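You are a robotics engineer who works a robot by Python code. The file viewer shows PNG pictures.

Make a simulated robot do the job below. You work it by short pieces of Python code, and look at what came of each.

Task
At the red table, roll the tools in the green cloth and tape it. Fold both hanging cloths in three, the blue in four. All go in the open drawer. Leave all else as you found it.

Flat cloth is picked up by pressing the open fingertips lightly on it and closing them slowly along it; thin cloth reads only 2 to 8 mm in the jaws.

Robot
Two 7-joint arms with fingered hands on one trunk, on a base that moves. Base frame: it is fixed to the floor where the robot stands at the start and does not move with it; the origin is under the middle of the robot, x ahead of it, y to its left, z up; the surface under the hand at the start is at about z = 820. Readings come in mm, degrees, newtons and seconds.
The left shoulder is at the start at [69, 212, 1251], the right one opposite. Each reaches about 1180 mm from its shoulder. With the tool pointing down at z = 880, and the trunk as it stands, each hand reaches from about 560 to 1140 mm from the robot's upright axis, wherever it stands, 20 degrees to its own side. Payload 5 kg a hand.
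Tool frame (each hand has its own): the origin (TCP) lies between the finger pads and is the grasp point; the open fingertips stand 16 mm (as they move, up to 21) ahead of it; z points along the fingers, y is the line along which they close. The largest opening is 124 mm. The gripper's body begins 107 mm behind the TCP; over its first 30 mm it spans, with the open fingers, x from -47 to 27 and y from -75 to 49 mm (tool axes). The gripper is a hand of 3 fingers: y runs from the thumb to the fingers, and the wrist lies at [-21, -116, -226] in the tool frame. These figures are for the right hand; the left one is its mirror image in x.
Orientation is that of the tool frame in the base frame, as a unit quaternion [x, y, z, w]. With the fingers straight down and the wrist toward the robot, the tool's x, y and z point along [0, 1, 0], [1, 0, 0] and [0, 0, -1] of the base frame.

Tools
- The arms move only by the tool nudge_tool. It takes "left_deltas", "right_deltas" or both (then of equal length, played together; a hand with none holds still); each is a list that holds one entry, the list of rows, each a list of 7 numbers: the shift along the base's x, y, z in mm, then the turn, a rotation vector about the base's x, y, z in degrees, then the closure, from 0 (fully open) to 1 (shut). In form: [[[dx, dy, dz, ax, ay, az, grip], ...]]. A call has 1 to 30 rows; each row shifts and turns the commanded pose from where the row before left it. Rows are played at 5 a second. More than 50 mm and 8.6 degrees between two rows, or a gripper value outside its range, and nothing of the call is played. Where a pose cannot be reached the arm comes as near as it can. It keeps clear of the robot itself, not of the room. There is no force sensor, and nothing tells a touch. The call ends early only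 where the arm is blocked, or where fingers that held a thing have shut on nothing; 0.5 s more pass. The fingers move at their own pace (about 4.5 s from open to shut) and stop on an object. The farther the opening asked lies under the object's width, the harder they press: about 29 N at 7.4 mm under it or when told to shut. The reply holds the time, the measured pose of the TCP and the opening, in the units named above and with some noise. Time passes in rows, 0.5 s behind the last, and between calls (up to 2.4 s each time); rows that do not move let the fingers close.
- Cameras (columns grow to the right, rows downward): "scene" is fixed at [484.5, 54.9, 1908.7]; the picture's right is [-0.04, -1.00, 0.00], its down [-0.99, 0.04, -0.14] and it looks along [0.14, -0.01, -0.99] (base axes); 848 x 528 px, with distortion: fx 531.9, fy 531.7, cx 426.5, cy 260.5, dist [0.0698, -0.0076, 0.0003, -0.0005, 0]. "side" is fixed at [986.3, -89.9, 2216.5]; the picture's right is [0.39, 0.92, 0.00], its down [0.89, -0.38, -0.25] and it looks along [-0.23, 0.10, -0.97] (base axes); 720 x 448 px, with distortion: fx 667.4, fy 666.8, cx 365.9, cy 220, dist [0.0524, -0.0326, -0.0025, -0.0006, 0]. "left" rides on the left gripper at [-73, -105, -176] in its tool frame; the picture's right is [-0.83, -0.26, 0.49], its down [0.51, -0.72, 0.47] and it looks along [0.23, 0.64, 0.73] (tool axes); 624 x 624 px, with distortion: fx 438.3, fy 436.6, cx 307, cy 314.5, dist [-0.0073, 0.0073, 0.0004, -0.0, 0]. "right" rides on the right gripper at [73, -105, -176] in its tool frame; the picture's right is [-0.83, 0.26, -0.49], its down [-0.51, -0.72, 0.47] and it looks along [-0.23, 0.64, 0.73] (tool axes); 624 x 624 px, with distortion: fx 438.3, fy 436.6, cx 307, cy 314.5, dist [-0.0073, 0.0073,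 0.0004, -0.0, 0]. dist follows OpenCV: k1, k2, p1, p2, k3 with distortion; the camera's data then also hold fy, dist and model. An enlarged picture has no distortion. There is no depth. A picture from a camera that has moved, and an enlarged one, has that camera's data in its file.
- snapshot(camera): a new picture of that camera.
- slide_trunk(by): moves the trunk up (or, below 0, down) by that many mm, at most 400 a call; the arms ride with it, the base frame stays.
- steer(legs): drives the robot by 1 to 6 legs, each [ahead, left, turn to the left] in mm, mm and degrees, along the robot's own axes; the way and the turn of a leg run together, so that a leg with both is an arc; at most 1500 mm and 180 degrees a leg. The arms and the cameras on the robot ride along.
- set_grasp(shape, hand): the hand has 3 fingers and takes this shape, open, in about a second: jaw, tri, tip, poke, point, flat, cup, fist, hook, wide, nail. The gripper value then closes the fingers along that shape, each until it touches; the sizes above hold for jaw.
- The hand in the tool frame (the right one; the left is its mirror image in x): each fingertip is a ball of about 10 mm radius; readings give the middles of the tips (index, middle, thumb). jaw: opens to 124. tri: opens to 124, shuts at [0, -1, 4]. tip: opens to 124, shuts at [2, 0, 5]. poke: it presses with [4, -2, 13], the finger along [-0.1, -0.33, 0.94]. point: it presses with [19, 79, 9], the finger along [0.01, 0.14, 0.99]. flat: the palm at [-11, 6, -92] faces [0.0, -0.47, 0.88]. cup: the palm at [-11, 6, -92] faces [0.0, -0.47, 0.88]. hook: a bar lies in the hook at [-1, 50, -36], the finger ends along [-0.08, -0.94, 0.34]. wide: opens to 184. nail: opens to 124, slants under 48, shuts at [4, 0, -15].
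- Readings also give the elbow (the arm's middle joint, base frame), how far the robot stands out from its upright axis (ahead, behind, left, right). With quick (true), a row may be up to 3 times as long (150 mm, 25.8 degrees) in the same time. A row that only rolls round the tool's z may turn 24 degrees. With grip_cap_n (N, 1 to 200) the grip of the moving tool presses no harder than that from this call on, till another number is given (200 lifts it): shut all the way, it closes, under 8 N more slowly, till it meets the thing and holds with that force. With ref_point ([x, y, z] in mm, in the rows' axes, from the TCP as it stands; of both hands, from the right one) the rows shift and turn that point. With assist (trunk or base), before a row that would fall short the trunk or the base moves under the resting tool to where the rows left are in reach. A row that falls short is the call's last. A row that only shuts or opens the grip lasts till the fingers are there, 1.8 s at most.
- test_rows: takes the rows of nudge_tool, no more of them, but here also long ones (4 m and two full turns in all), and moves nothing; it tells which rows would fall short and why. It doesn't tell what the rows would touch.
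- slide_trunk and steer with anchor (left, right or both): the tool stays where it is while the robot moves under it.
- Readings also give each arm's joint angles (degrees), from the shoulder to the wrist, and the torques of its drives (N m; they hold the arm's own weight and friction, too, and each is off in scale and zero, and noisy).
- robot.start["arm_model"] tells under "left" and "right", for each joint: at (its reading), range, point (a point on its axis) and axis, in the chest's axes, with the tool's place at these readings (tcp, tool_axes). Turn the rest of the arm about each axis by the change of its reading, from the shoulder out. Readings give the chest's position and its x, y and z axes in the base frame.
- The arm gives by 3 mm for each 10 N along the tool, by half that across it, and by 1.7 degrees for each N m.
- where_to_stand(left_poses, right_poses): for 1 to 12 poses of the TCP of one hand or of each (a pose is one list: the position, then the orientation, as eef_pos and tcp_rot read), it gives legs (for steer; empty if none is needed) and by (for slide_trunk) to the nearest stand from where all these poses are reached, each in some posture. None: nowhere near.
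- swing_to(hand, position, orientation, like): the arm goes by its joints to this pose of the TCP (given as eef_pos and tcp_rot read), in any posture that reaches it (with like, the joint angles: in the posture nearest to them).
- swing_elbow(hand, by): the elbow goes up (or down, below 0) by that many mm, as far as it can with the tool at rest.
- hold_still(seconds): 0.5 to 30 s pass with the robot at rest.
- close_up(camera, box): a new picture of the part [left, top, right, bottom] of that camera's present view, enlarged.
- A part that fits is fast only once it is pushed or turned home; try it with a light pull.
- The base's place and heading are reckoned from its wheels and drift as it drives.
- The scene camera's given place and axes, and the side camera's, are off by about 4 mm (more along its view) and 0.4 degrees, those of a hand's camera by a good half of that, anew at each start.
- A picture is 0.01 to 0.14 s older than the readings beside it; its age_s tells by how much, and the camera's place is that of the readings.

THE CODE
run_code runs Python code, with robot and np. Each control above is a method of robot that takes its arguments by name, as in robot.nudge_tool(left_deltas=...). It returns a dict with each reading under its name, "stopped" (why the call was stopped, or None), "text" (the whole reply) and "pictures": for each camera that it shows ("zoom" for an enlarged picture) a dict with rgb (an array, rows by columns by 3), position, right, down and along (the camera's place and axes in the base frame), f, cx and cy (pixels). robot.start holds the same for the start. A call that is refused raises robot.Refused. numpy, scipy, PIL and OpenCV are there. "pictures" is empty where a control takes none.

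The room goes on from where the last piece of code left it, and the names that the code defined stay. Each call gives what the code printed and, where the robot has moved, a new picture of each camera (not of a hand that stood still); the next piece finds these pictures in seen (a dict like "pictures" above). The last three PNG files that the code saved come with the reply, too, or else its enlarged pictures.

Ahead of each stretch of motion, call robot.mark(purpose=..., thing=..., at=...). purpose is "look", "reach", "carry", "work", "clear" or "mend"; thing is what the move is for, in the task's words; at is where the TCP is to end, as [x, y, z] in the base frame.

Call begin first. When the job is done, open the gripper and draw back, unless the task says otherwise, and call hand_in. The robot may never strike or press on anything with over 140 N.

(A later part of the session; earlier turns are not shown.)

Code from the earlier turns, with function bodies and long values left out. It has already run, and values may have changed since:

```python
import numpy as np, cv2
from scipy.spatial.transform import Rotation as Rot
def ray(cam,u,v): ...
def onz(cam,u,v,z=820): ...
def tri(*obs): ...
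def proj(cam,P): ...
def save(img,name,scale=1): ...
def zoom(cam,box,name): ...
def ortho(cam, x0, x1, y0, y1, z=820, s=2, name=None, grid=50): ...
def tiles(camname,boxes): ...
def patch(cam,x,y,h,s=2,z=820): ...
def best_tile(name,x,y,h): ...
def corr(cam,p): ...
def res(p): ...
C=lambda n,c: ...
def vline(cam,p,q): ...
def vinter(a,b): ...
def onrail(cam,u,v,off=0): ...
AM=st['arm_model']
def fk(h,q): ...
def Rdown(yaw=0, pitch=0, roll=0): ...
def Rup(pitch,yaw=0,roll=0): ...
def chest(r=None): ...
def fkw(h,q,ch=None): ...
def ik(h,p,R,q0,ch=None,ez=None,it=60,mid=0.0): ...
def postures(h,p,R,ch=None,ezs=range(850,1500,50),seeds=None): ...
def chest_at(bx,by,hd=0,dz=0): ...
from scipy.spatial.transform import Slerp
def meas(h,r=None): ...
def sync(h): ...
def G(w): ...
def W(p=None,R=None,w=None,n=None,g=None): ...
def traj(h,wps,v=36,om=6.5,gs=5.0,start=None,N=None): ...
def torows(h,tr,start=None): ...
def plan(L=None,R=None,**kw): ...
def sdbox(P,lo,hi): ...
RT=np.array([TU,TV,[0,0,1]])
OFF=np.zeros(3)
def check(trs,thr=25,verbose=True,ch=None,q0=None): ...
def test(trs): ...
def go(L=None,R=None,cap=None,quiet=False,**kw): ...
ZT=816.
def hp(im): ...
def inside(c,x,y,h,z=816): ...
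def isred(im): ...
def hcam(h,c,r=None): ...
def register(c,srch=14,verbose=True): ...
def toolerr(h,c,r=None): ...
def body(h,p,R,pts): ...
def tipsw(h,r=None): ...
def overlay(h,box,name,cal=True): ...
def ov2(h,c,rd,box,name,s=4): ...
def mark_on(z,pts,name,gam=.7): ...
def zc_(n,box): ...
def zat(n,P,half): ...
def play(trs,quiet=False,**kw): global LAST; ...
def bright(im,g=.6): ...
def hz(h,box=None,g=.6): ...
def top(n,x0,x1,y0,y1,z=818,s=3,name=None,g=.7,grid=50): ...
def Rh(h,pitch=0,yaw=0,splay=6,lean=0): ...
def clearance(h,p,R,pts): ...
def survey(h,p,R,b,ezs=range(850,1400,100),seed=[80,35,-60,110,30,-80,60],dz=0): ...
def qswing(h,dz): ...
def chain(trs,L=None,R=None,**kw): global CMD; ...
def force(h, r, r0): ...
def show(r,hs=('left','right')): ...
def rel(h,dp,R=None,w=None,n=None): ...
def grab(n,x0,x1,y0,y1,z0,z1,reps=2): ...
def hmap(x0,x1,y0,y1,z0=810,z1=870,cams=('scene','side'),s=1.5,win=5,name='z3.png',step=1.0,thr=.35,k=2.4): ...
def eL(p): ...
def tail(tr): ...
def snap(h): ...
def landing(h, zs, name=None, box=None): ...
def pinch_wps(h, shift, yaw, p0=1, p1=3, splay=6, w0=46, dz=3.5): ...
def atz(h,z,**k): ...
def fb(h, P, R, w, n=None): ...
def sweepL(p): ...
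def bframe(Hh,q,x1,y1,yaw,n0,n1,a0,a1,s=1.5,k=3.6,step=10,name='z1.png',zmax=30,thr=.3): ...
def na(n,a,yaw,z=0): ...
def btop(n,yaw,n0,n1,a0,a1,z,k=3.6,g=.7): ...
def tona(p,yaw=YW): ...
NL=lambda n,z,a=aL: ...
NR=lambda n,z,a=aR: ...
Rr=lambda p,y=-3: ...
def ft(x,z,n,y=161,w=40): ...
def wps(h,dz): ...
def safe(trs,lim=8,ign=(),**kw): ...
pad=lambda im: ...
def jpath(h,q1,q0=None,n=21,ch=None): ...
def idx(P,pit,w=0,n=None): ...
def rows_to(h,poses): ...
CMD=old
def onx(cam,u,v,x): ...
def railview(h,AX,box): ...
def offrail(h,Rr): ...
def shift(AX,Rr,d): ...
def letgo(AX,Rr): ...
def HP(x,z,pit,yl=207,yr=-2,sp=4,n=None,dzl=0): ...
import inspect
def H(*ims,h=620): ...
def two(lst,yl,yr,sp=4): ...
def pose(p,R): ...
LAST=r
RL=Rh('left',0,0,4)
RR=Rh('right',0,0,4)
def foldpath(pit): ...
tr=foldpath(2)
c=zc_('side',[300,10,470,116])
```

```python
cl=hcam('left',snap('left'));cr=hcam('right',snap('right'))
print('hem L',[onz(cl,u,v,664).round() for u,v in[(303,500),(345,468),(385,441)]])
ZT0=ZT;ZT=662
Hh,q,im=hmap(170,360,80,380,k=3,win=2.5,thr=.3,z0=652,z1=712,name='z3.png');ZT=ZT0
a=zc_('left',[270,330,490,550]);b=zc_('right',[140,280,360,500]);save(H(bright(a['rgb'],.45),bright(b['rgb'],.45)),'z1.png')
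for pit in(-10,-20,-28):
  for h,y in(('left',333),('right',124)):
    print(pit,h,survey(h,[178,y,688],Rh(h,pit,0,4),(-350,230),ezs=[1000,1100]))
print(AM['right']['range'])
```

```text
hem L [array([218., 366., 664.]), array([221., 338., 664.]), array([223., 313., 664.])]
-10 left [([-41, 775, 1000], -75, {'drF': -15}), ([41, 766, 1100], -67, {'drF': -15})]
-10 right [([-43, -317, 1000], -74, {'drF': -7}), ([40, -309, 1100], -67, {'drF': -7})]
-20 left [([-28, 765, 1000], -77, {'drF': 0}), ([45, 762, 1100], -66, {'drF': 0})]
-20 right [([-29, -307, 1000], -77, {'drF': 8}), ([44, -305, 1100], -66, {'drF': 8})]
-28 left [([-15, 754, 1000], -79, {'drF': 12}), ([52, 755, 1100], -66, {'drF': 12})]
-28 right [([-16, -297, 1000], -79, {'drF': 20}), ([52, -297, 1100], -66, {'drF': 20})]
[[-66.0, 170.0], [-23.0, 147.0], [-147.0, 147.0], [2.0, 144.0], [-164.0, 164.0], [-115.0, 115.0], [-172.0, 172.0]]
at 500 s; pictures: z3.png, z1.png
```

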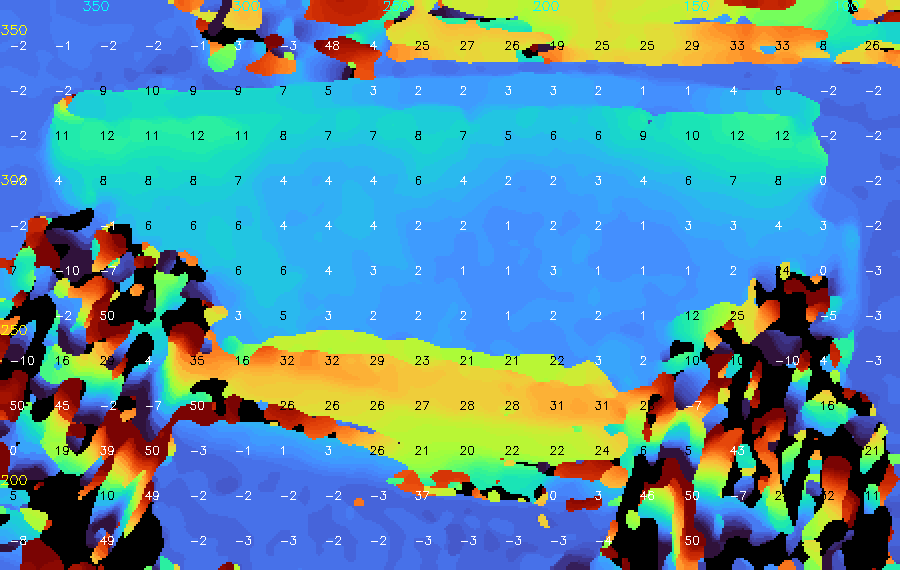

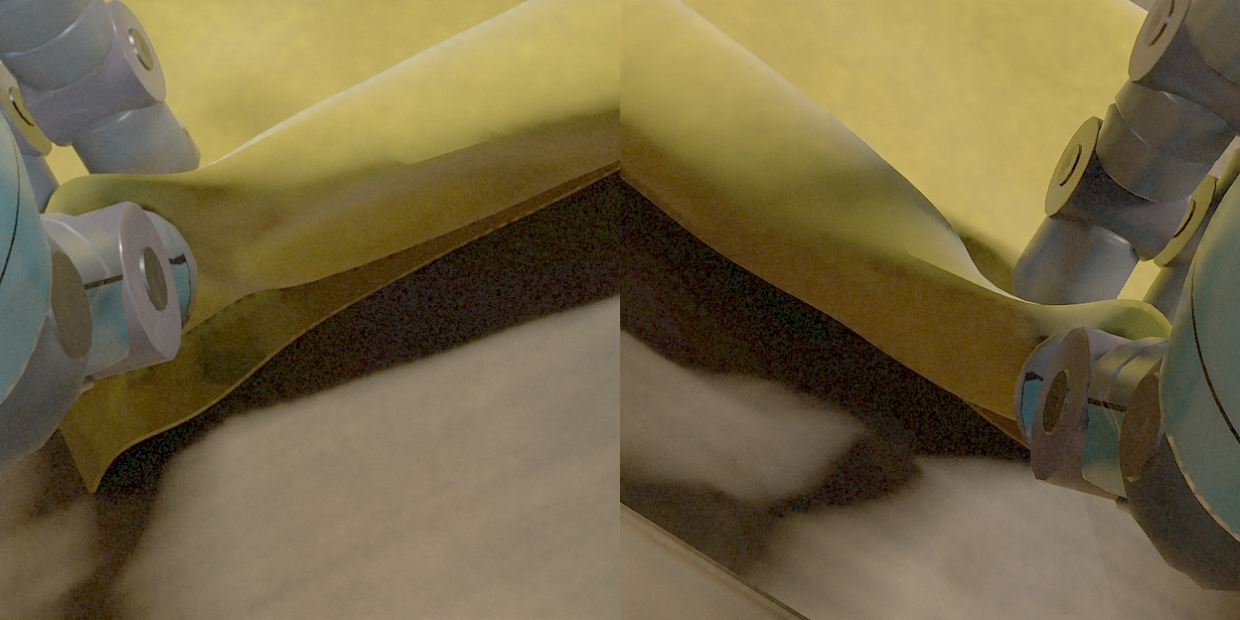

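```python
robot.mark(purpose='clear',thing='yellow cloth',at=[215,333,740])
def rl(h,x,y): return [W([x,y,687],None,0,n=2),W([x-11,y,689],Rh(h,-7,0,4),22,n=4),W([x-36,y,694],Rh(h,-20,0,4),24,n=4),W([x-36,y,712],Rh(h,-20,0,4),24,n=2),W([x-20,y,745],Rh(h,-14,0,4),24,n=3)]
tr=plan(L=rl('left',238,333),R=rl('right',221,124));safe(tr);r=play(tr)
ZT=662;Hh,q,im=hmap(170,360,80,380,k=3,win=2.5,thr=.3,z0=652,z1=712,name='z3.png');ZT=ZT0
save(H(bright(snap('left')['rgb'],.55),bright(snap('right')['rgb'],.55)),'z1.png')
im=top('scene',100,480,20,430,z=668,s=2.0,name='z2.png',g=.55)
```

```text
left N 15 near: {'drF': (24, 'thumb', 9)} unreach [] elbow [  73.  758. 1171.] q [ 105.   45. -113.  121.   41.  -64.   88.]
right N 15 near: {'drF': (16, 'thumb', 9)} unreach [] elbow [ -14. -316. 1039.] q [ 77.  48. -81. 122.  36. -78.  72.]
arm-arm (40, 'cam', 'cam', 14)
left t 503.4 p [217.5 332.7 744.9] err [-0.5 -0.3 -0.1] rerr [ 0.1 -0.1 -0. ] w 24.2 elbow [  72.  758. 1170.]
    q [105, 45, -113, 121, 41, -64, 89] tips [[-9.1, 22.1, 4.6], [16.9, 22.1, 4.7], [0.5, -23.3, 2.9]] tq [41.96, 2.24, 11.98, 5.51, -0.49, 0.26, -0.29]
right t 503.4 p [199.9 123.6 745.9] err [-1.1 -0.4  0.9] rerr [ 0.1 -0.1 -0.2] w 22.1 elbow [ -15. -316. 1039.]
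    q [77, 48, -81, 123, 36, -78, 72] tips [[9.2, 20.9, 5.4], [-15.1, 21.7, 5.2], [-0.1, -22.4, 3.6]] tq [24.08, 10.01, 12.11, 10.73, -0.49, 0.43, 0.17]
at 503 s; pictures: scene, right, left, side, z3.png, z1.png, z2.png
```

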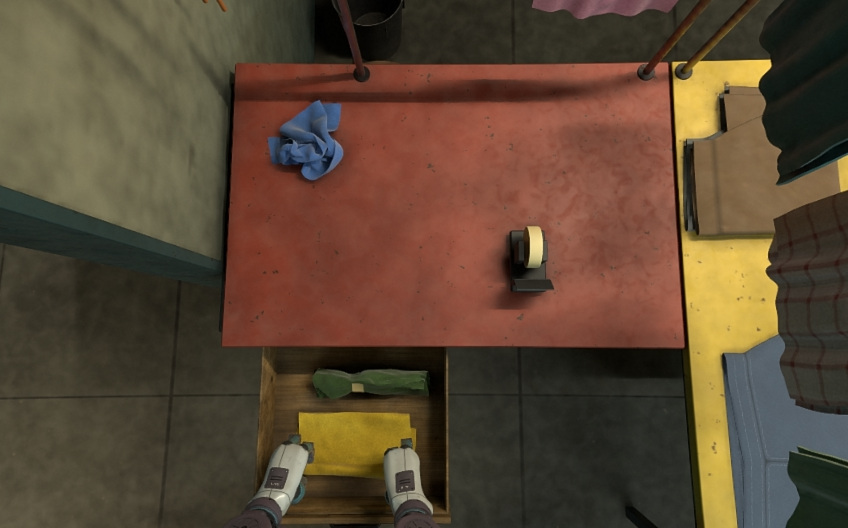

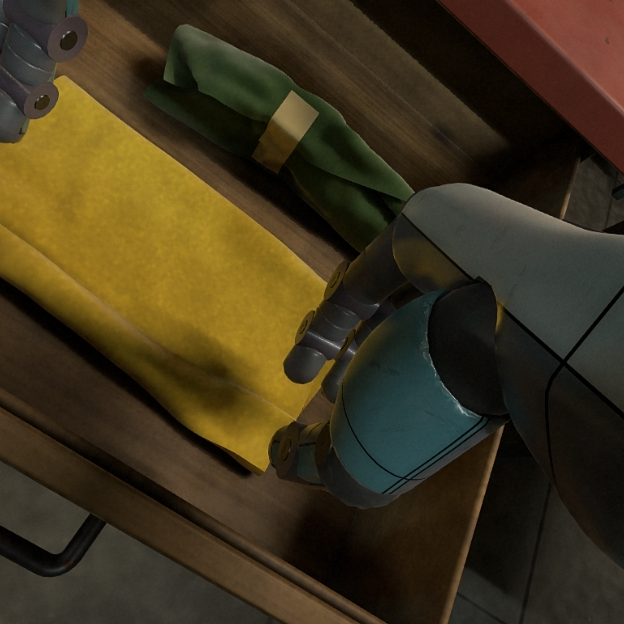

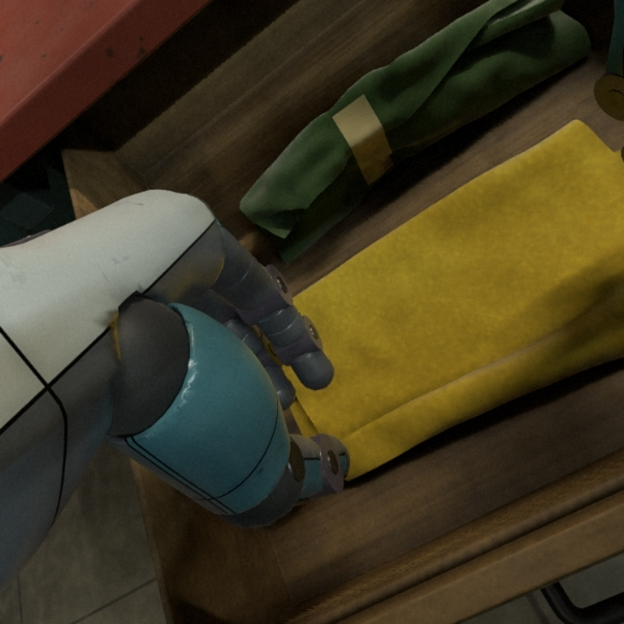

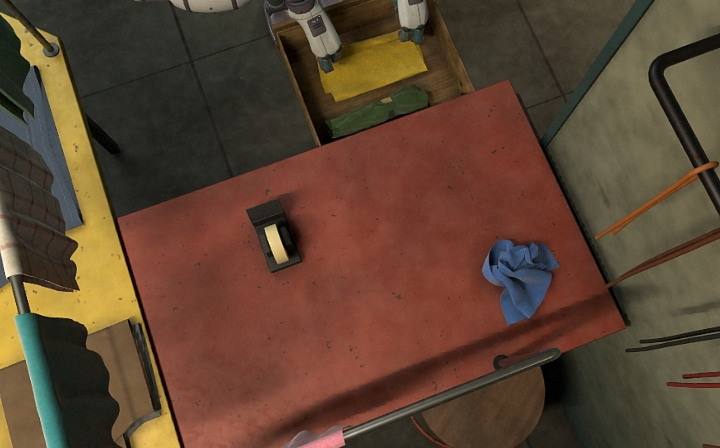

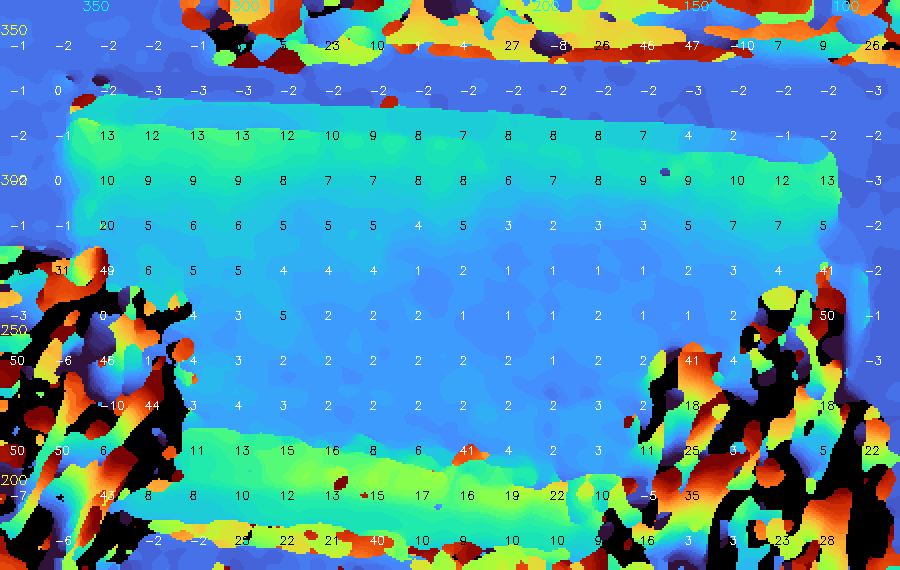

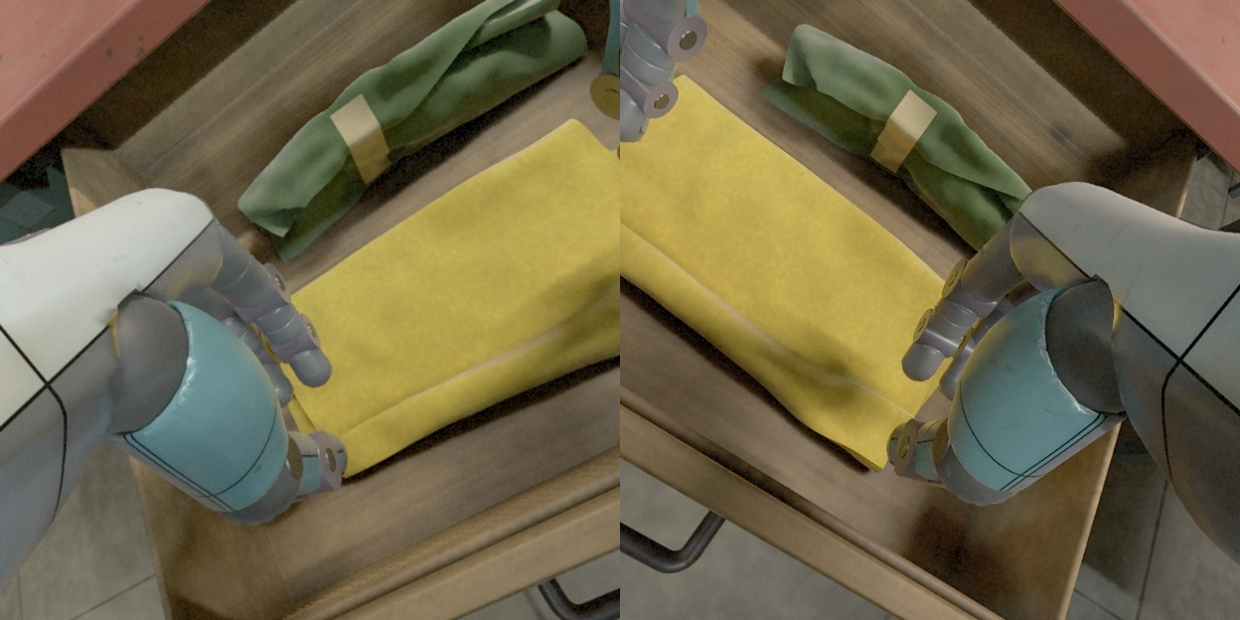

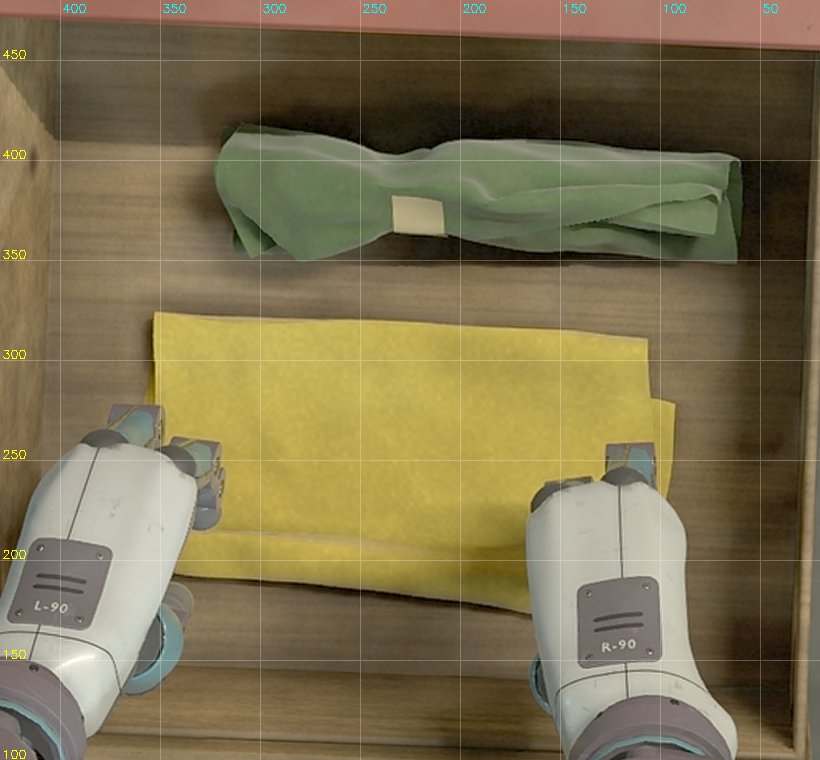

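```python
print(OFF,RT)
a=zc_('scene',[510,0,720,130]);b=zc_('side',[230,368,360,448]);save(bright(a['rgb'],.7),'z1.png');save(bright(b['rgb'],.7),'z2.png')
for b_ in [(-30,0),(-30,-80),(-120,0),(-120,-100),(-200,-100)]:
    print('base',b_)
    for h,y in(('left',-165),('right',-352)):
        for seed in ([80,35,-60,110,30,-80,60],[70,30,-30,90,-60,-60,100],[70,30,-60,90,100,60,-50]):
            o=survey(h,[1015,y,1070],Rh(h,108,0,0),b_,ezs=range(950,1350,100),seed=seed)
            if o: print('  ',h,o);break
```

```text
[0. 0. 0.] [[ 0.99926292 -0.03838781  0.        ]
 [ 0.03838781  0.99926292  0.        ]
 [ 0.          0.          1.        ]]
base (-30, 0)
   right [([426, -420, 1050], -75, {'table': 15, 'sidecloth': -28})]
base (-30, -80)
   left [([469, 45, 1050], -79, {'table': 15, 'disp': -26, 'tape': 35})]
   right [([399, -408, 950], -59, {'table': 15, 'ytable': 34, 'sidecloth': 22}), ([437, -479, 1050], -76, {'table': 15, 'ytable': 43, 'sidecloth': -56}), ([485, -448, 1150], -94, {'table': 15, 'sidecloth': -55})]
base (-120, 0)
base (-120, -100)
base (-200, -100)
at 503 s; pictures: z1.png, z2.png
```

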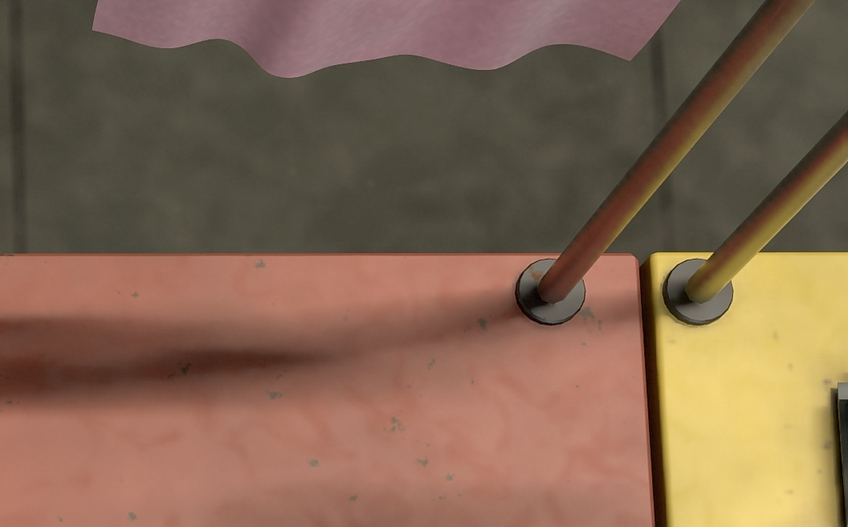

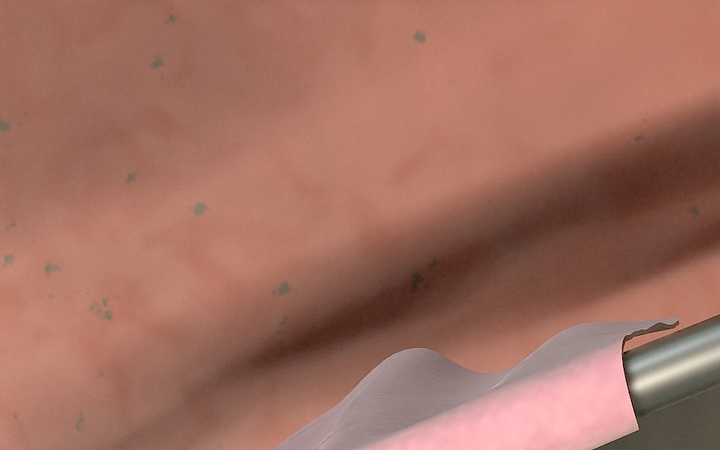

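```python
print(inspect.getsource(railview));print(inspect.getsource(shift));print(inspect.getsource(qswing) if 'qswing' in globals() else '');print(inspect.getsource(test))
for b_ in [(-30,0),(-30,40),(-30,80),(-60,40),(-90,20)]:
    print('base',b_)
    for h,P in(('left',[1025,-157,1243]),('right',[1018,-357,1243])):
        o=survey(h,P,Rh(h,40,-2,4,3),b_,ezs=range(1100,1550,70))
        print('  ',h,o)
```

```text
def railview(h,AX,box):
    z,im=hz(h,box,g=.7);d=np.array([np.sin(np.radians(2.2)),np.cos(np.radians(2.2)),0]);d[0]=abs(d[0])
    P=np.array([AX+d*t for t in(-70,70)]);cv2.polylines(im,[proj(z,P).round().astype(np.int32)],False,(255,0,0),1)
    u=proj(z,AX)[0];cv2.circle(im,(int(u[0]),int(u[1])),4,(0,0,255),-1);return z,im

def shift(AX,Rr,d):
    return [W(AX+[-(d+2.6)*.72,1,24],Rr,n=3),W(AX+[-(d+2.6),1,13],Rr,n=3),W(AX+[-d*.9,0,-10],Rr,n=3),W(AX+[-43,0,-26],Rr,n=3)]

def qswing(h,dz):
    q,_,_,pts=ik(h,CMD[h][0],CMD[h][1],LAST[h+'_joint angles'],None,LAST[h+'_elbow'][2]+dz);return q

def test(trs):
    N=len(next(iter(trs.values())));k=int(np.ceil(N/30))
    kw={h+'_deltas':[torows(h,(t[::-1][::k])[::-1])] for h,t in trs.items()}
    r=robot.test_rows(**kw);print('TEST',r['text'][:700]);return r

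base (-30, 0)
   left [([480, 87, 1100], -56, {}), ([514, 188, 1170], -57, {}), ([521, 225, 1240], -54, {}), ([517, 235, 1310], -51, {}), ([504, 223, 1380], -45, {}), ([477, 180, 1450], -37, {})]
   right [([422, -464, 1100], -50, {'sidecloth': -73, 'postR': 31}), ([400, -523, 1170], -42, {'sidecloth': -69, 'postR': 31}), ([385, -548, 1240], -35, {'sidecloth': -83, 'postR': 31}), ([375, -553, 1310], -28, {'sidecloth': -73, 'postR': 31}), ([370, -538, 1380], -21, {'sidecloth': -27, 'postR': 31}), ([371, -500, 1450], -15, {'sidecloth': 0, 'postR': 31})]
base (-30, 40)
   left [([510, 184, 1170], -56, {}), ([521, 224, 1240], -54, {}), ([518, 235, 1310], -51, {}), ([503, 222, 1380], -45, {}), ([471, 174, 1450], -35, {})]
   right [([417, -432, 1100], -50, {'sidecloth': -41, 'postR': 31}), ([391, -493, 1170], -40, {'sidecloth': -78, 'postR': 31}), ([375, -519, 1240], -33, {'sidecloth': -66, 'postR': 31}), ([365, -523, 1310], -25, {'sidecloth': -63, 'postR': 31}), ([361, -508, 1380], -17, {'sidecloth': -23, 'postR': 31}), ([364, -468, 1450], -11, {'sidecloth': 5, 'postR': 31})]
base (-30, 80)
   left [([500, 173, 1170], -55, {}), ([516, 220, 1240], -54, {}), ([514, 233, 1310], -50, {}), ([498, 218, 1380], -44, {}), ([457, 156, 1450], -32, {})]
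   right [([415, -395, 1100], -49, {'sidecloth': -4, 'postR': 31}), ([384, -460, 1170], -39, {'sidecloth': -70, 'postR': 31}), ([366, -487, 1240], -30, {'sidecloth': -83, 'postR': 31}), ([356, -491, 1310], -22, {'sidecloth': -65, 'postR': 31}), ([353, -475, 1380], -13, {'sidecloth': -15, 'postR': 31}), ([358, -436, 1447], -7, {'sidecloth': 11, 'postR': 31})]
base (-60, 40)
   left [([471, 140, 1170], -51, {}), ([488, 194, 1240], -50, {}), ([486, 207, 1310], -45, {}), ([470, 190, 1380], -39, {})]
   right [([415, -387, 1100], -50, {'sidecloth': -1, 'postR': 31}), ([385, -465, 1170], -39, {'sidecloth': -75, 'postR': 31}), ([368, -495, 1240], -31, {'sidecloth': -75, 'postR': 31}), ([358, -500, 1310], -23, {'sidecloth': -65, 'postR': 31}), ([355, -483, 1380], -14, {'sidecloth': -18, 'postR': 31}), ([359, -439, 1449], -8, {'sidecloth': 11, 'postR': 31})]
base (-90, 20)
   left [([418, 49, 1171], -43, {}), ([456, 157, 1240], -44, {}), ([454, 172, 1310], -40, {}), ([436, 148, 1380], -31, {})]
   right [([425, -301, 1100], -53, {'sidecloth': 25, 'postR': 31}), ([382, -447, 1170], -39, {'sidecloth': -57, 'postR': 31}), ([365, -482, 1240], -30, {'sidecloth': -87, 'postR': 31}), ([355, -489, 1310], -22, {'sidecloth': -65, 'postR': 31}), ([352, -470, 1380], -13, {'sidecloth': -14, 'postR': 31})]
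at 503 s; pictures: none, as the robot has not moved
```

```python
def Rrail(h,pit=40,ln=0,sp=4):
    # ln>0: both wrists go to the left
    return Rh(h,pit,-2,sp,3+(ln if h=='left' else -ln))
print([ (Rrail(h,40,12)@np.array([-21 if h=='right' else 21,-116,-226])).round() for h in('left','right')])
PL=np.array([1025,-157,1243.]);PR=np.array([1018,-357,1243.])
for ln in (0,10):
  for b_ in [(-30,80,0),(-50,80,-5),(-30,120,-5),(-30,150,-8),(-60,60,0),(-30,180,-12)]:
    ch=chest_at(b_[0],b_[1],b_[2]);o=[]
    for h,P in(('left',PL),('right',PR)):
        oo=[]
        for ez in (1100,1140,1180,1220):
            q,ep,er,pts=ik(h,P,Rrail(h,40,ln),[80,35,-60,80,30,-60,60],ch,ez if h=='right' else ez+100)
            if ep<1 and er<.5 and abs(pts[3,2]-(ez if h=='right' else ez+100))<6:oo.append((int(pts[3,1]),int(pts[3,2]),int(q[3]),clearance(h,P,Rrail(h,40,ln),pts).get('sidecloth')))
        o.append(oo)
    print(ln,b_,'L',o[0][-1:], 'R',o[1])
```

```text
[array([-218.,   94.,   92.]), array([-235.,   15.,   98.])]
0 (-30, 80, 0) L [(232, 1319, 52, None)] R [(-395, 1100, 70, -4), (-439, 1140, 70, -49), (-465, 1180, 70, -76), (-481, 1220, 70, -88)]
0 (-50, 80, -5) L [(231, 1319, 52, None)] R [(-320, 1100, 61, 19), (-398, 1140, 61, -8), (-432, 1180, 61, -44), (-452, 1220, 61, -64)]
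0 (-30, 120, -5) L [(244, 1319, 52, None)] R [(-320, 1100, 63, 19), (-385, 1140, 63, -1), (-417, 1180, 63, -29), (-436, 1220, 63, -48)]
0 (-30, 150, -8) L [(249, 1319, 50, None)] R [(-338, 1140, 57, 14), (-378, 1180, 57, 1), (-399, 1220, 57, -11)]
0 (-60, 60, 0) L [(203, 1319, 45, None)] R [(-364, 1100, 65, 6), (-423, 1140, 65, -33), (-454, 1180, 65, -65), (-473, 1220, 65, -84)]
0 (-30, 180, -12) L [(256, 1319, 50, None)] R [(-230, 1140, 49, 28), (-324, 1180, 49, 18), (-353, 1220, 49, 9)]
10 (-30, 80, 0) L [(265, 1319, 55, None)] R [(-394, 1100, 74, -4), (-434, 1140, 74, -45), (-459, 1180, 74, -70), (-475, 1220, 74, -86)]
10 (-50, 80, -5) L [(263, 1319, 55, None)] R [(-339, 1100, 65, 41), (-397, 1140, 65, -7), (-428, 1180, 65, -40), (-447, 1220, 65, -59)]
10 (-30, 120, -5) L [(279, 1319, 55, None)] R [(-335, 1100, 67, 43), (-386, 1140, 67, 2), (-415, 1180, 67, -26), (-433, 1220, 67, -44)]
10 (-30, 150, -8) L [(285, 1319, 54, None)] R [(-272, 1100, 62, None), (-345, 1140, 62, 38), (-379, 1180, 62, 8), (-399, 1220, 62, -11)]
10 (-60, 60, 0) L [(236, 1319, 48, None)] R [(-369, 1100, 68, 20), (-419, 1140, 68, -30), (-448, 1180, 68, -59), (-466, 1220, 68, -77)]
10 (-30, 180, -12) L [(293, 1319, 54, None)] R [(-288, 1140, 54, None), (-334, 1180, 54, 42), (-357, 1220, 54, 30)]
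at 503 s; pictures: none, as the robot has not moved
```

```python
def base_now():
    b=LAST['robot x, y, heading'];return np.array(b,float)
def Tb(b): 
    return np.array([b[0],b[1],0.]),Rot.from_euler('z',b[2],degrees=True).as_matrix()
def tob(p,R,b_from,b_to):
    # a pose that stands at (p,R) with the base at b_from, as it stands with the base at b_to
    t0,R0=Tb(b_from);t1,R1=Tb(b_to);return R1@R0.T@(np.array(p,float)-t0)+t1,R1@R0.T@R
def chb(b):
    c,Rc=chest(LAST);return tob(c,Rc,base_now(),b)
print(list(LAST.keys()))
B1=np.array([-55,185,-13.]);B0=base_now()
RLr=Rrail('left',40,11);RRr=Rrail('right',40,11)
pre={'left':(PL+[-85,0,45],Rrail('left',34,9)),'right':(PR+[-85,0,45],Rrail('right',34,9))}
p0={h:tob(*pre[h],B1,B0) for h in pre};print({h:p0[h][0].round() for h in p0})
mid=lambda h,f,R0,R1:Slerp([0,1],Rot.from_matrix([R0,R1]))(f).as_matrix()
wl=[W([240,333,830],Rh('left',-6,0,4)),W([340,320,980],mid('left',.45,Rh('left',0,0,4),p0['left'][1])),W([520,p0['left'][0][1]+60,1170],mid('left',.85,Rh('left',0,0,4),p0['left'][1]),40),W(*p0['left'],40)]
wr=[W([230,120,830],Rh('right',-6,0,4)),W([350,100,980],mid('right',.45,Rh('right',0,0,4),p0['right'][1])),W([550,p0['right'][0][1]+50,1170],mid('right',.85,Rh('right',0,0,4),p0['right'][1]),40),W(*p0['right'],40)]
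trA=plan(L=wl,R=wr,v=40);qA=check(trA,thr=45)
```

```text
['stopped', 'text', 'time', 'left_eef_pos', 'left_tcp_rot', 'left_gripper_width', 'left_shape', 'left_fingertips', 'left_joint angles', 'left_joint torques', 'left_elbow', 'right_eef_pos', 'right_tcp_rot', 'right_gripper_width', 'right_shape', 'right_fingertips', 'right_joint angles', 'right_joint torques', 'right_elbow', "left joints allow a turn about the tool's z of", "right joints allow a turn about the tool's z of", 'trunk travel left (down, up)', 'robot x, y, heading', 'stands out', 'chest position', 'chest axes', 'pictures']
{'left': array([ 695.,  116., 1288.]), 'right': array([ 732.,  -81., 1288.])}
left N 22 near: {} unreach [] elbow [ 187.  486. 1357.] q [129.  10. -93.  63.  38. -57.  78.]
right N 22 near: {'postY2': (27, 'fore', 13)} unreach [] elbow [ 115. -250. 1265.] q [116.  38. -66.  62.  58. -41.  12.]
arm-arm (40, 'cam', 'cam', 0)
at 503 s; pictures: none, as the robot has not moved
```

```python
def sweep(q,poses,b0,b1,n=8):
    worst={}
    for f in np.linspace(0,1,n):
        b=b0+(b1-b0)*f;ch=chb(b)
        for h in q:
            pp,RR_,pts,ax=fkw(h,np.array(q[h],float),ch)
            for k,v in clearance(h,pp,RR_,pts).items():
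                if v<worst.get((h,k),(99,))[0]:worst[(h,k)]=(v,round(f,2))
    return worst
print(sweep(qA,None,B0,B1))
old={h:list(v) for h,v in CMD.items()}
for h in pre:CMD[h]=[pre[h][0],pre[h][1],G(40)]
trB=plan(L=[W(PL-RLr[:,2]*35,RLr),W(PL,RLr)],R=[W(PR-RRr[:,2]*35,RRr),W(PR,RRr)])
check(trB,thr=60,ch=chb(B1),q0=qA);CMD=old
```

```text
{('right', 'sidecloth'): (0, np.float64(1.0))}
left N 5 near: {'rail': (46, 'fing', 4)} unreach [] elbow [ 526.  277. 1312.] q [123.   5. -94.  48.  30. -42.  80.]
right N 5 near: {'sidecloth': (10, 'fore', 0), 'rail': (47, 'fing', 4), 'postR': (44, 'fing', 4)} unreach [] elbow [ 351. -321. 1249.] q [114.  27. -67.  44.  57. -27.   7.]
arm-arm (53, 'cam', 'cam', 0)
at 503 s; pictures: none, as the robot has not moved
```

```python
import io,contextlib
def pipeline(B1,off=(-70,0,42),verbose=False,pit=40):
    global CMD
    RLr=Rrail('left',pit,11);RRr=Rrail('right',pit,11)
    pre={'left':(PL+off,Rrail('left',pit-3,10)),'right':(PR+off,Rrail('right',pit-3,10))}
    p0={h:tob(*pre[h],B1,B0) for h in pre}
    wl=[W([240,333,830],Rh('left',-6,0,4)),W([370,320,970],mid('left',.45,Rh('left',0,0,4),p0['left'][1])),W([570,p0['left'][0][1]+50,1140],mid('left',.85,Rh('left',0,0,4),p0['left'][1]),40),W(*p0['left'],40)]
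    wr=[W([230,120,830],Rh('right',-6,0,4)),W([390,105,970],mid('right',.45,Rh('right',0,0,4),p0['right'][1])),W([610,p0['right'][0][1]+45,1140],mid('right',.85,Rh('right',0,0,4),p0['right'][1]),40),W(*p0['right'],40)]
    trA=plan(L=wl,R=wr,v=40);qA=check(trA,thr=45,verbose=verbose)
    print(B1,'sweep',sweep(qA,None,B0,np.array(B1,float)))
    old={h:list(v) for h,v in CMD.items()}
    for h in pre:CMD[h]=[pre[h][0],pre[h][1],G(40)]
    trB=plan(L=[W(PL-RLr[:,2]*35,RLr),W(PL,RLr)],R=[W(PR-RRr[:,2]*35,RRr),W(PR,RRr)])
    check(trB,thr=60,ch=chb(B1),q0=qA);CMD=old
    return trA
for B1 in [(-45,225,-16),(-35,240,-16),(-45,215,-18),(-60,200,-16)]:
    pipeline(np.array(B1,float))
```

```text
[-45. 225. -16.] sweep {('right', 'sidecloth'): (40, np.float64(1.0))}
left N 5 near: {'rail': (46, 'fing', 4)} unreach [] elbow [ 541.  288. 1313.] q [124.   5. -94.  47.  29. -44.  82.]
right N 5 near: {'sidecloth': (46, 'fore', 0), 'rail': (47, 'fing', 4), 'postR': (44, 'fing', 4)} unreach [] elbow [ 354. -276. 1262.] q [116.  24. -69.  37.  70. -24.  -6.]
arm-arm (53, 'cam', 'cam', 4)
[-35. 240. -16.] sweep {('right', 'sidecloth'): (43, np.float64(1.0))}
left N 5 near: {'rail': (46, 'fing', 4)} unreach [] elbow [ 548.  293. 1313.] q [124.   4. -94.  47.  28. -45.  82.]
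right N 5 near: {'sidecloth': (48, 'fore', 0), 'rail': (47, 'fing', 4), 'postR': (44, 'fing', 4)} unreach [] elbow [ 354. -274. 1260.] q [115.  25. -69.  38.  71. -24.  -7.]
arm-arm (53, 'cam', 'cam', 4)
[-45. 215. -18.] sweep {('right', 'sidecloth'): (37, np.float64(1.0))}
left N 5 near: {'rail': (46, 'fing', 4)} unreach [] elbow [ 552.  296. 1315.] q [124.  10. -95.  52.  28. -46.  83.]
right N 5 near: {'sidecloth': (45, 'fore', 0), 'rail': (47, 'fing', 4), 'postR': (44, 'fing', 4)} unreach [] elbow [ 353. -276. 1264.] q [116.  20. -70.  35.  70. -24.  -6.]
arm-arm (53, 'cam', 'cam', 4)
[-60. 200. -16.] sweep {('right', 'sidecloth'): (30, np.float64(1.0))}
left N 5 near: {'rail': (46, 'fing', 4)} unreach [] elbow [ 530.  279. 1312.] q [124.   7. -95.  48.  29. -42.  81.]
right N 5 near: {'sidecloth': (42, 'fore', 0), 'rail': (47, 'fing', 4), 'postR': (44, 'fing', 4)} unreach [] elbow [ 352. -281. 1265.] q [116.  21. -69.  34.  68. -24.  -4.]
arm-arm (53, 'cam', 'cam', 4)
at 503 s; pictures: none, as the robot has not moved
```

```python
for X in (1050,1100,1150,1200,1260):
    o=robot.where_to_stand(left_poses=[pose([X,330,1243],Rh('left',40,0,4))],right_poses=[pose([X,130,1243],Rh('right',40,0,4))]);print(X,o['text'].replace('\n',' '))
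o=robot.where_to_stand(left_poses=[pose(PL,RLr)],right_poses=[pose(PR,RRr)]);print(o['text'])
a=zc_('side',[200,0,360,100]);save(bright(a['rgb'],.5),'z1.png')
```

```text
1050 legs: [[375.0, 0.0, 0.0]] by: 0.0
1100 legs: [[450.0, 0.0, 0.0]] by: -200.0
1150 legs: [[675.0, -375.0, 0.0]] by: 0.0
1200 legs: [[675.0, 375.0, 0.0]] by: 0.0
1260 legs: [[675.0, 375.0, 0.0], [0.0, 0.0, -15.0]] by: 0.0
legs: [[375.0, -375.0, 0.0]]
by: 0.0
at 503 s; pictures: scene, side, z1.png
```

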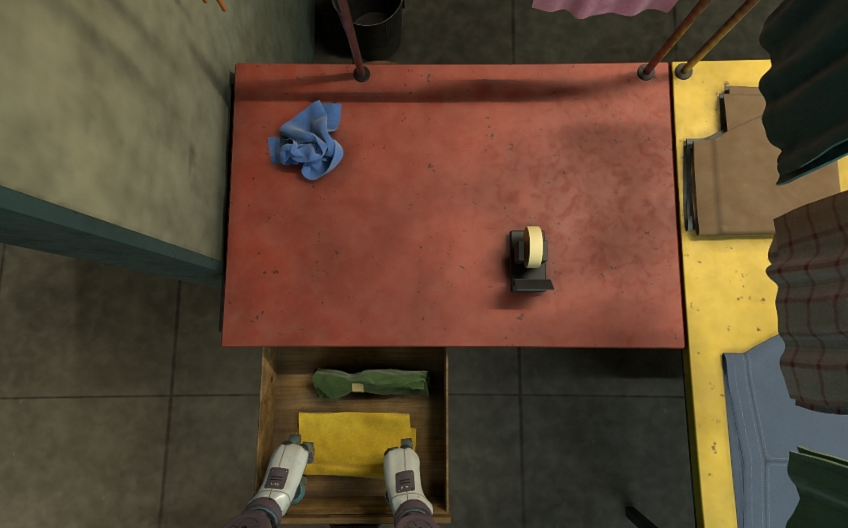

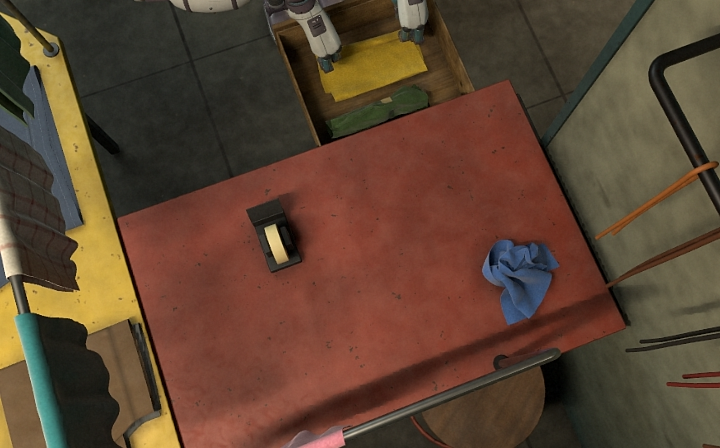

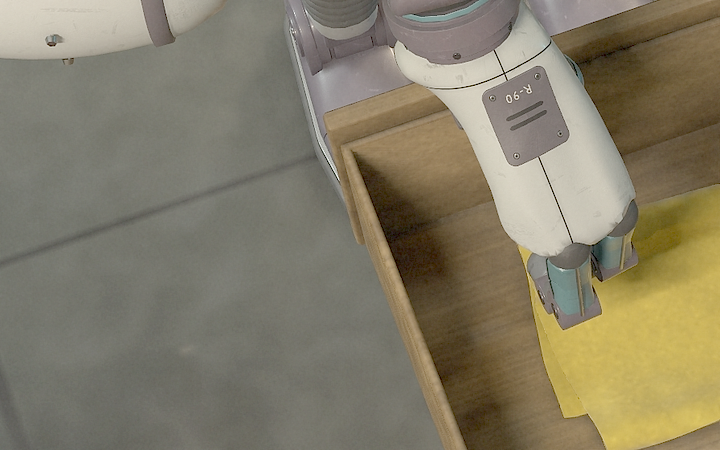

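```python
B1=np.array([-42,228,-16.])
robot.mark(purpose='reach',thing='pink hanging cloth, where it lies over the rail',at=[1018,-357,1243])
trA=pipeline(B1,off=(-78,0,42));safe(trA);r=play(trA)
def leg(b0,b1):
    d=Rot.from_euler('z',-(b0[2]+(b1[2]-b0[2])/2),degrees=True).as_matrix()[:2,:2]@(np.array(b1[:2])-b0[:2]);th=np.radians(b1[2]-b0[2])
    d=d/(np.sinc(th/2/np.pi));return [float(d[0]),float(d[1]),float(b1[2]-b0[2])]
q={h:LAST[h+'_joint angles'] for h in('left','right')}
print(sweep(q,None,base_now(),B1),leg(base_now(),B1),base_now())
```

```text
[-42. 228. -16.] sweep {('right', 'sidecloth'): (33, np.float64(1.0))}
left N 5 near: {'rail': (46, 'fing', 4)} unreach [] elbow [ 543.  290. 1313.] q [124.   5. -94.  48.  28. -45.  82.]
right N 5 near: {'sidecloth': (43, 'fore', 0), 'rail': (47, 'fing', 4), 'postR': (44, 'fing', 4)} unreach [] elbow [ 354. -278. 1262.] q [116.  24. -70.  37.  70. -24.  -5.]
arm-arm (53, 'cam', 'cam', 4)
left N 23 near: {} unreach [] elbow [ 188.  488. 1350.] q [128.  10. -93.  64.  33. -57.  83.]
right N 23 near: {} unreach [] elbow [ 122. -238. 1270.] q [117.  36. -70.  58.  62. -34.   9.]
arm-arm (40, 'cam', 'cam', 0)
left t 509.1 p [ 704.5  128.  1284.2] err [-1.3  0.5 -0.8] rerr [ 0.2 -0.1 -0.1] w 39.8 elbow [ 188.  490. 1347.]
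    q [128, 10, -92, 64, 32, -58, 82] tips [[-9.1, 29.2, 5.9], [16.1, 30.5, 5.3], [0.3, -31.1, 2.9]] tq [64.67, 1.61, 12.69, -2.73, -1.05, 0.53, -0.18]
right t 509.1 p [ 752.5  -67.4 1285. ] err [-0.7 -0.5 -0. ] rerr [ 0.1  0.1 -0. ] w 38.5 elbow [ 122. -239. 1269.]
    q [117, 36, -70, 59, 62, -35, 9] tips [[8.9, 29.3, 5.9], [-15.6, 30.4, 4.3], [-0.1, -31.6, 4.2]] tq [42.98, -0.6, 12.76, 5.38, 0.02, 2.16, 0.17]
{('right', 'sidecloth'): (33, np.float64(1.0))} [306.69727888267346, 41.38916038946463, -15.7] [-3.505e+02  2.305e+02 -3.000e-01]
at 509 s; pictures: scene, right, left, side
```

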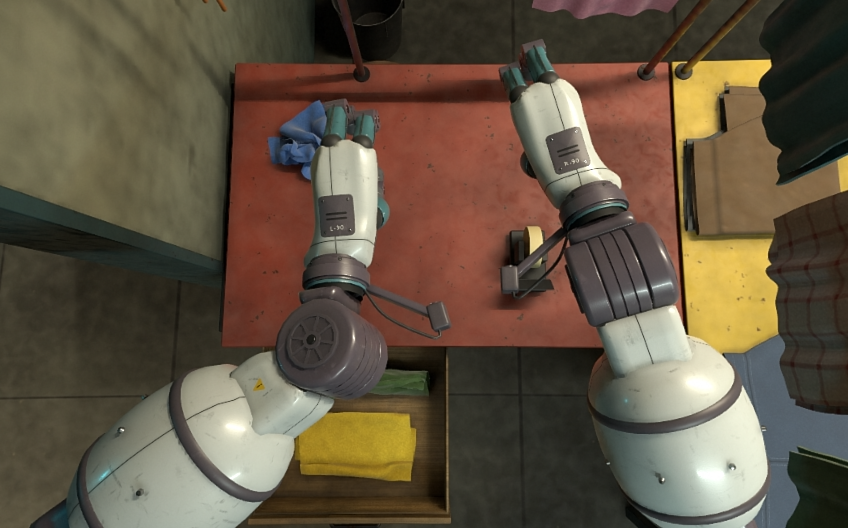

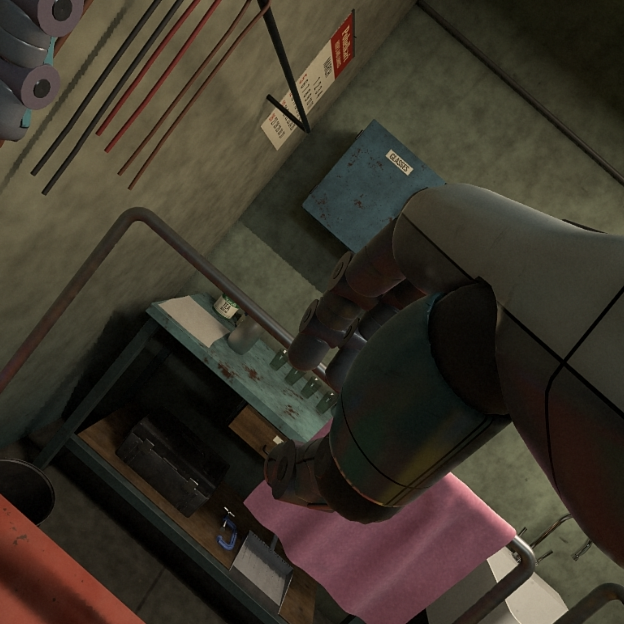

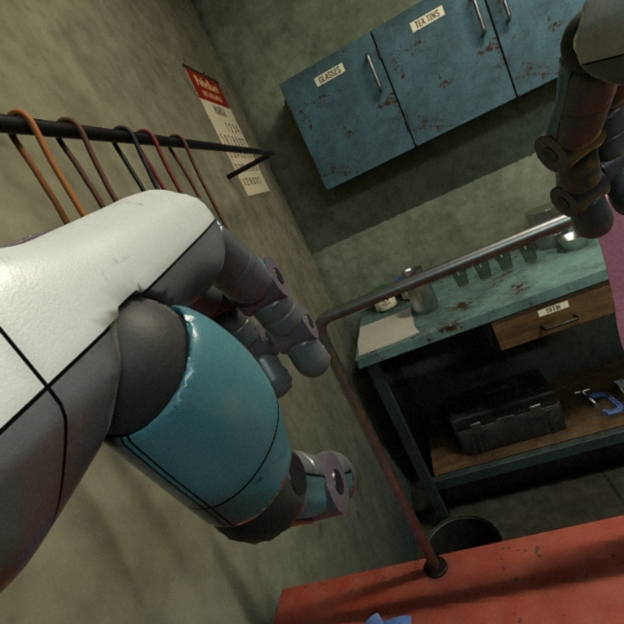

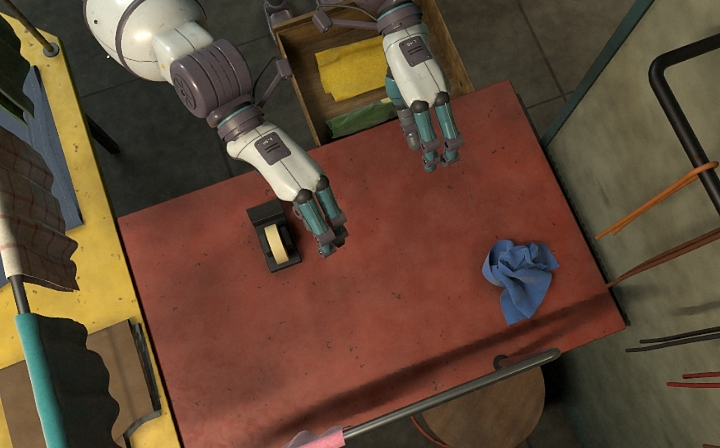

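```python
pk0=zc_('right',[230,400,560,624]);pk0b=zc_('right',[440,470,590,620]);save(bright(pk0['rgb'],.6),'z1.png')
im=top('scene',150,440,40,400,z=668,s=2.4,name='z2.png',g=.55)
r=robot.steer(legs=[[297,40,-15.3]]);LAST=r;sync('left');sync('right');show(r);print(base_now())
save(H(bright(snap('left')['rgb'],.6),bright(snap('right')['rgb'],.6)),'z3.png')
```

```text
left t 511.8 p [ 933.3 -154.5 1285.1] err [0. 0. 0.] rerr [0. 0. 0.] w 39.8 elbow [ 534.  333. 1348.]
    q [128, 10, -92, 64, 32, -58, 82] tips [[-9.1, 29.2, 5.9], [16.1, 30.5, 5.3], [0.3, -31.1, 2.9]] tq [64.85, 1.11, 12.54, -2.94, -0.97, 0.49, -0.27]
right t 511.8 p [ 926.4 -355.7 1285.8] err [0. 0. 0.] rerr [0. 0. 0.] w 38.5 elbow [ 274. -349. 1269.]
    q [117, 36, -70, 59, 62, -35, 9] tips [[8.9, 29.3, 5.9], [-15.6, 30.4, 4.3], [-0.1, -31.6, 4.2]] tq [42.92, -0.58, 13.01, 5.75, -0.09, 2.08, 0.22]
[-54.9 230.2 -16.1]
at 512 s; pictures: scene, right, left, side, z1.png, z2.png, z3.png
```

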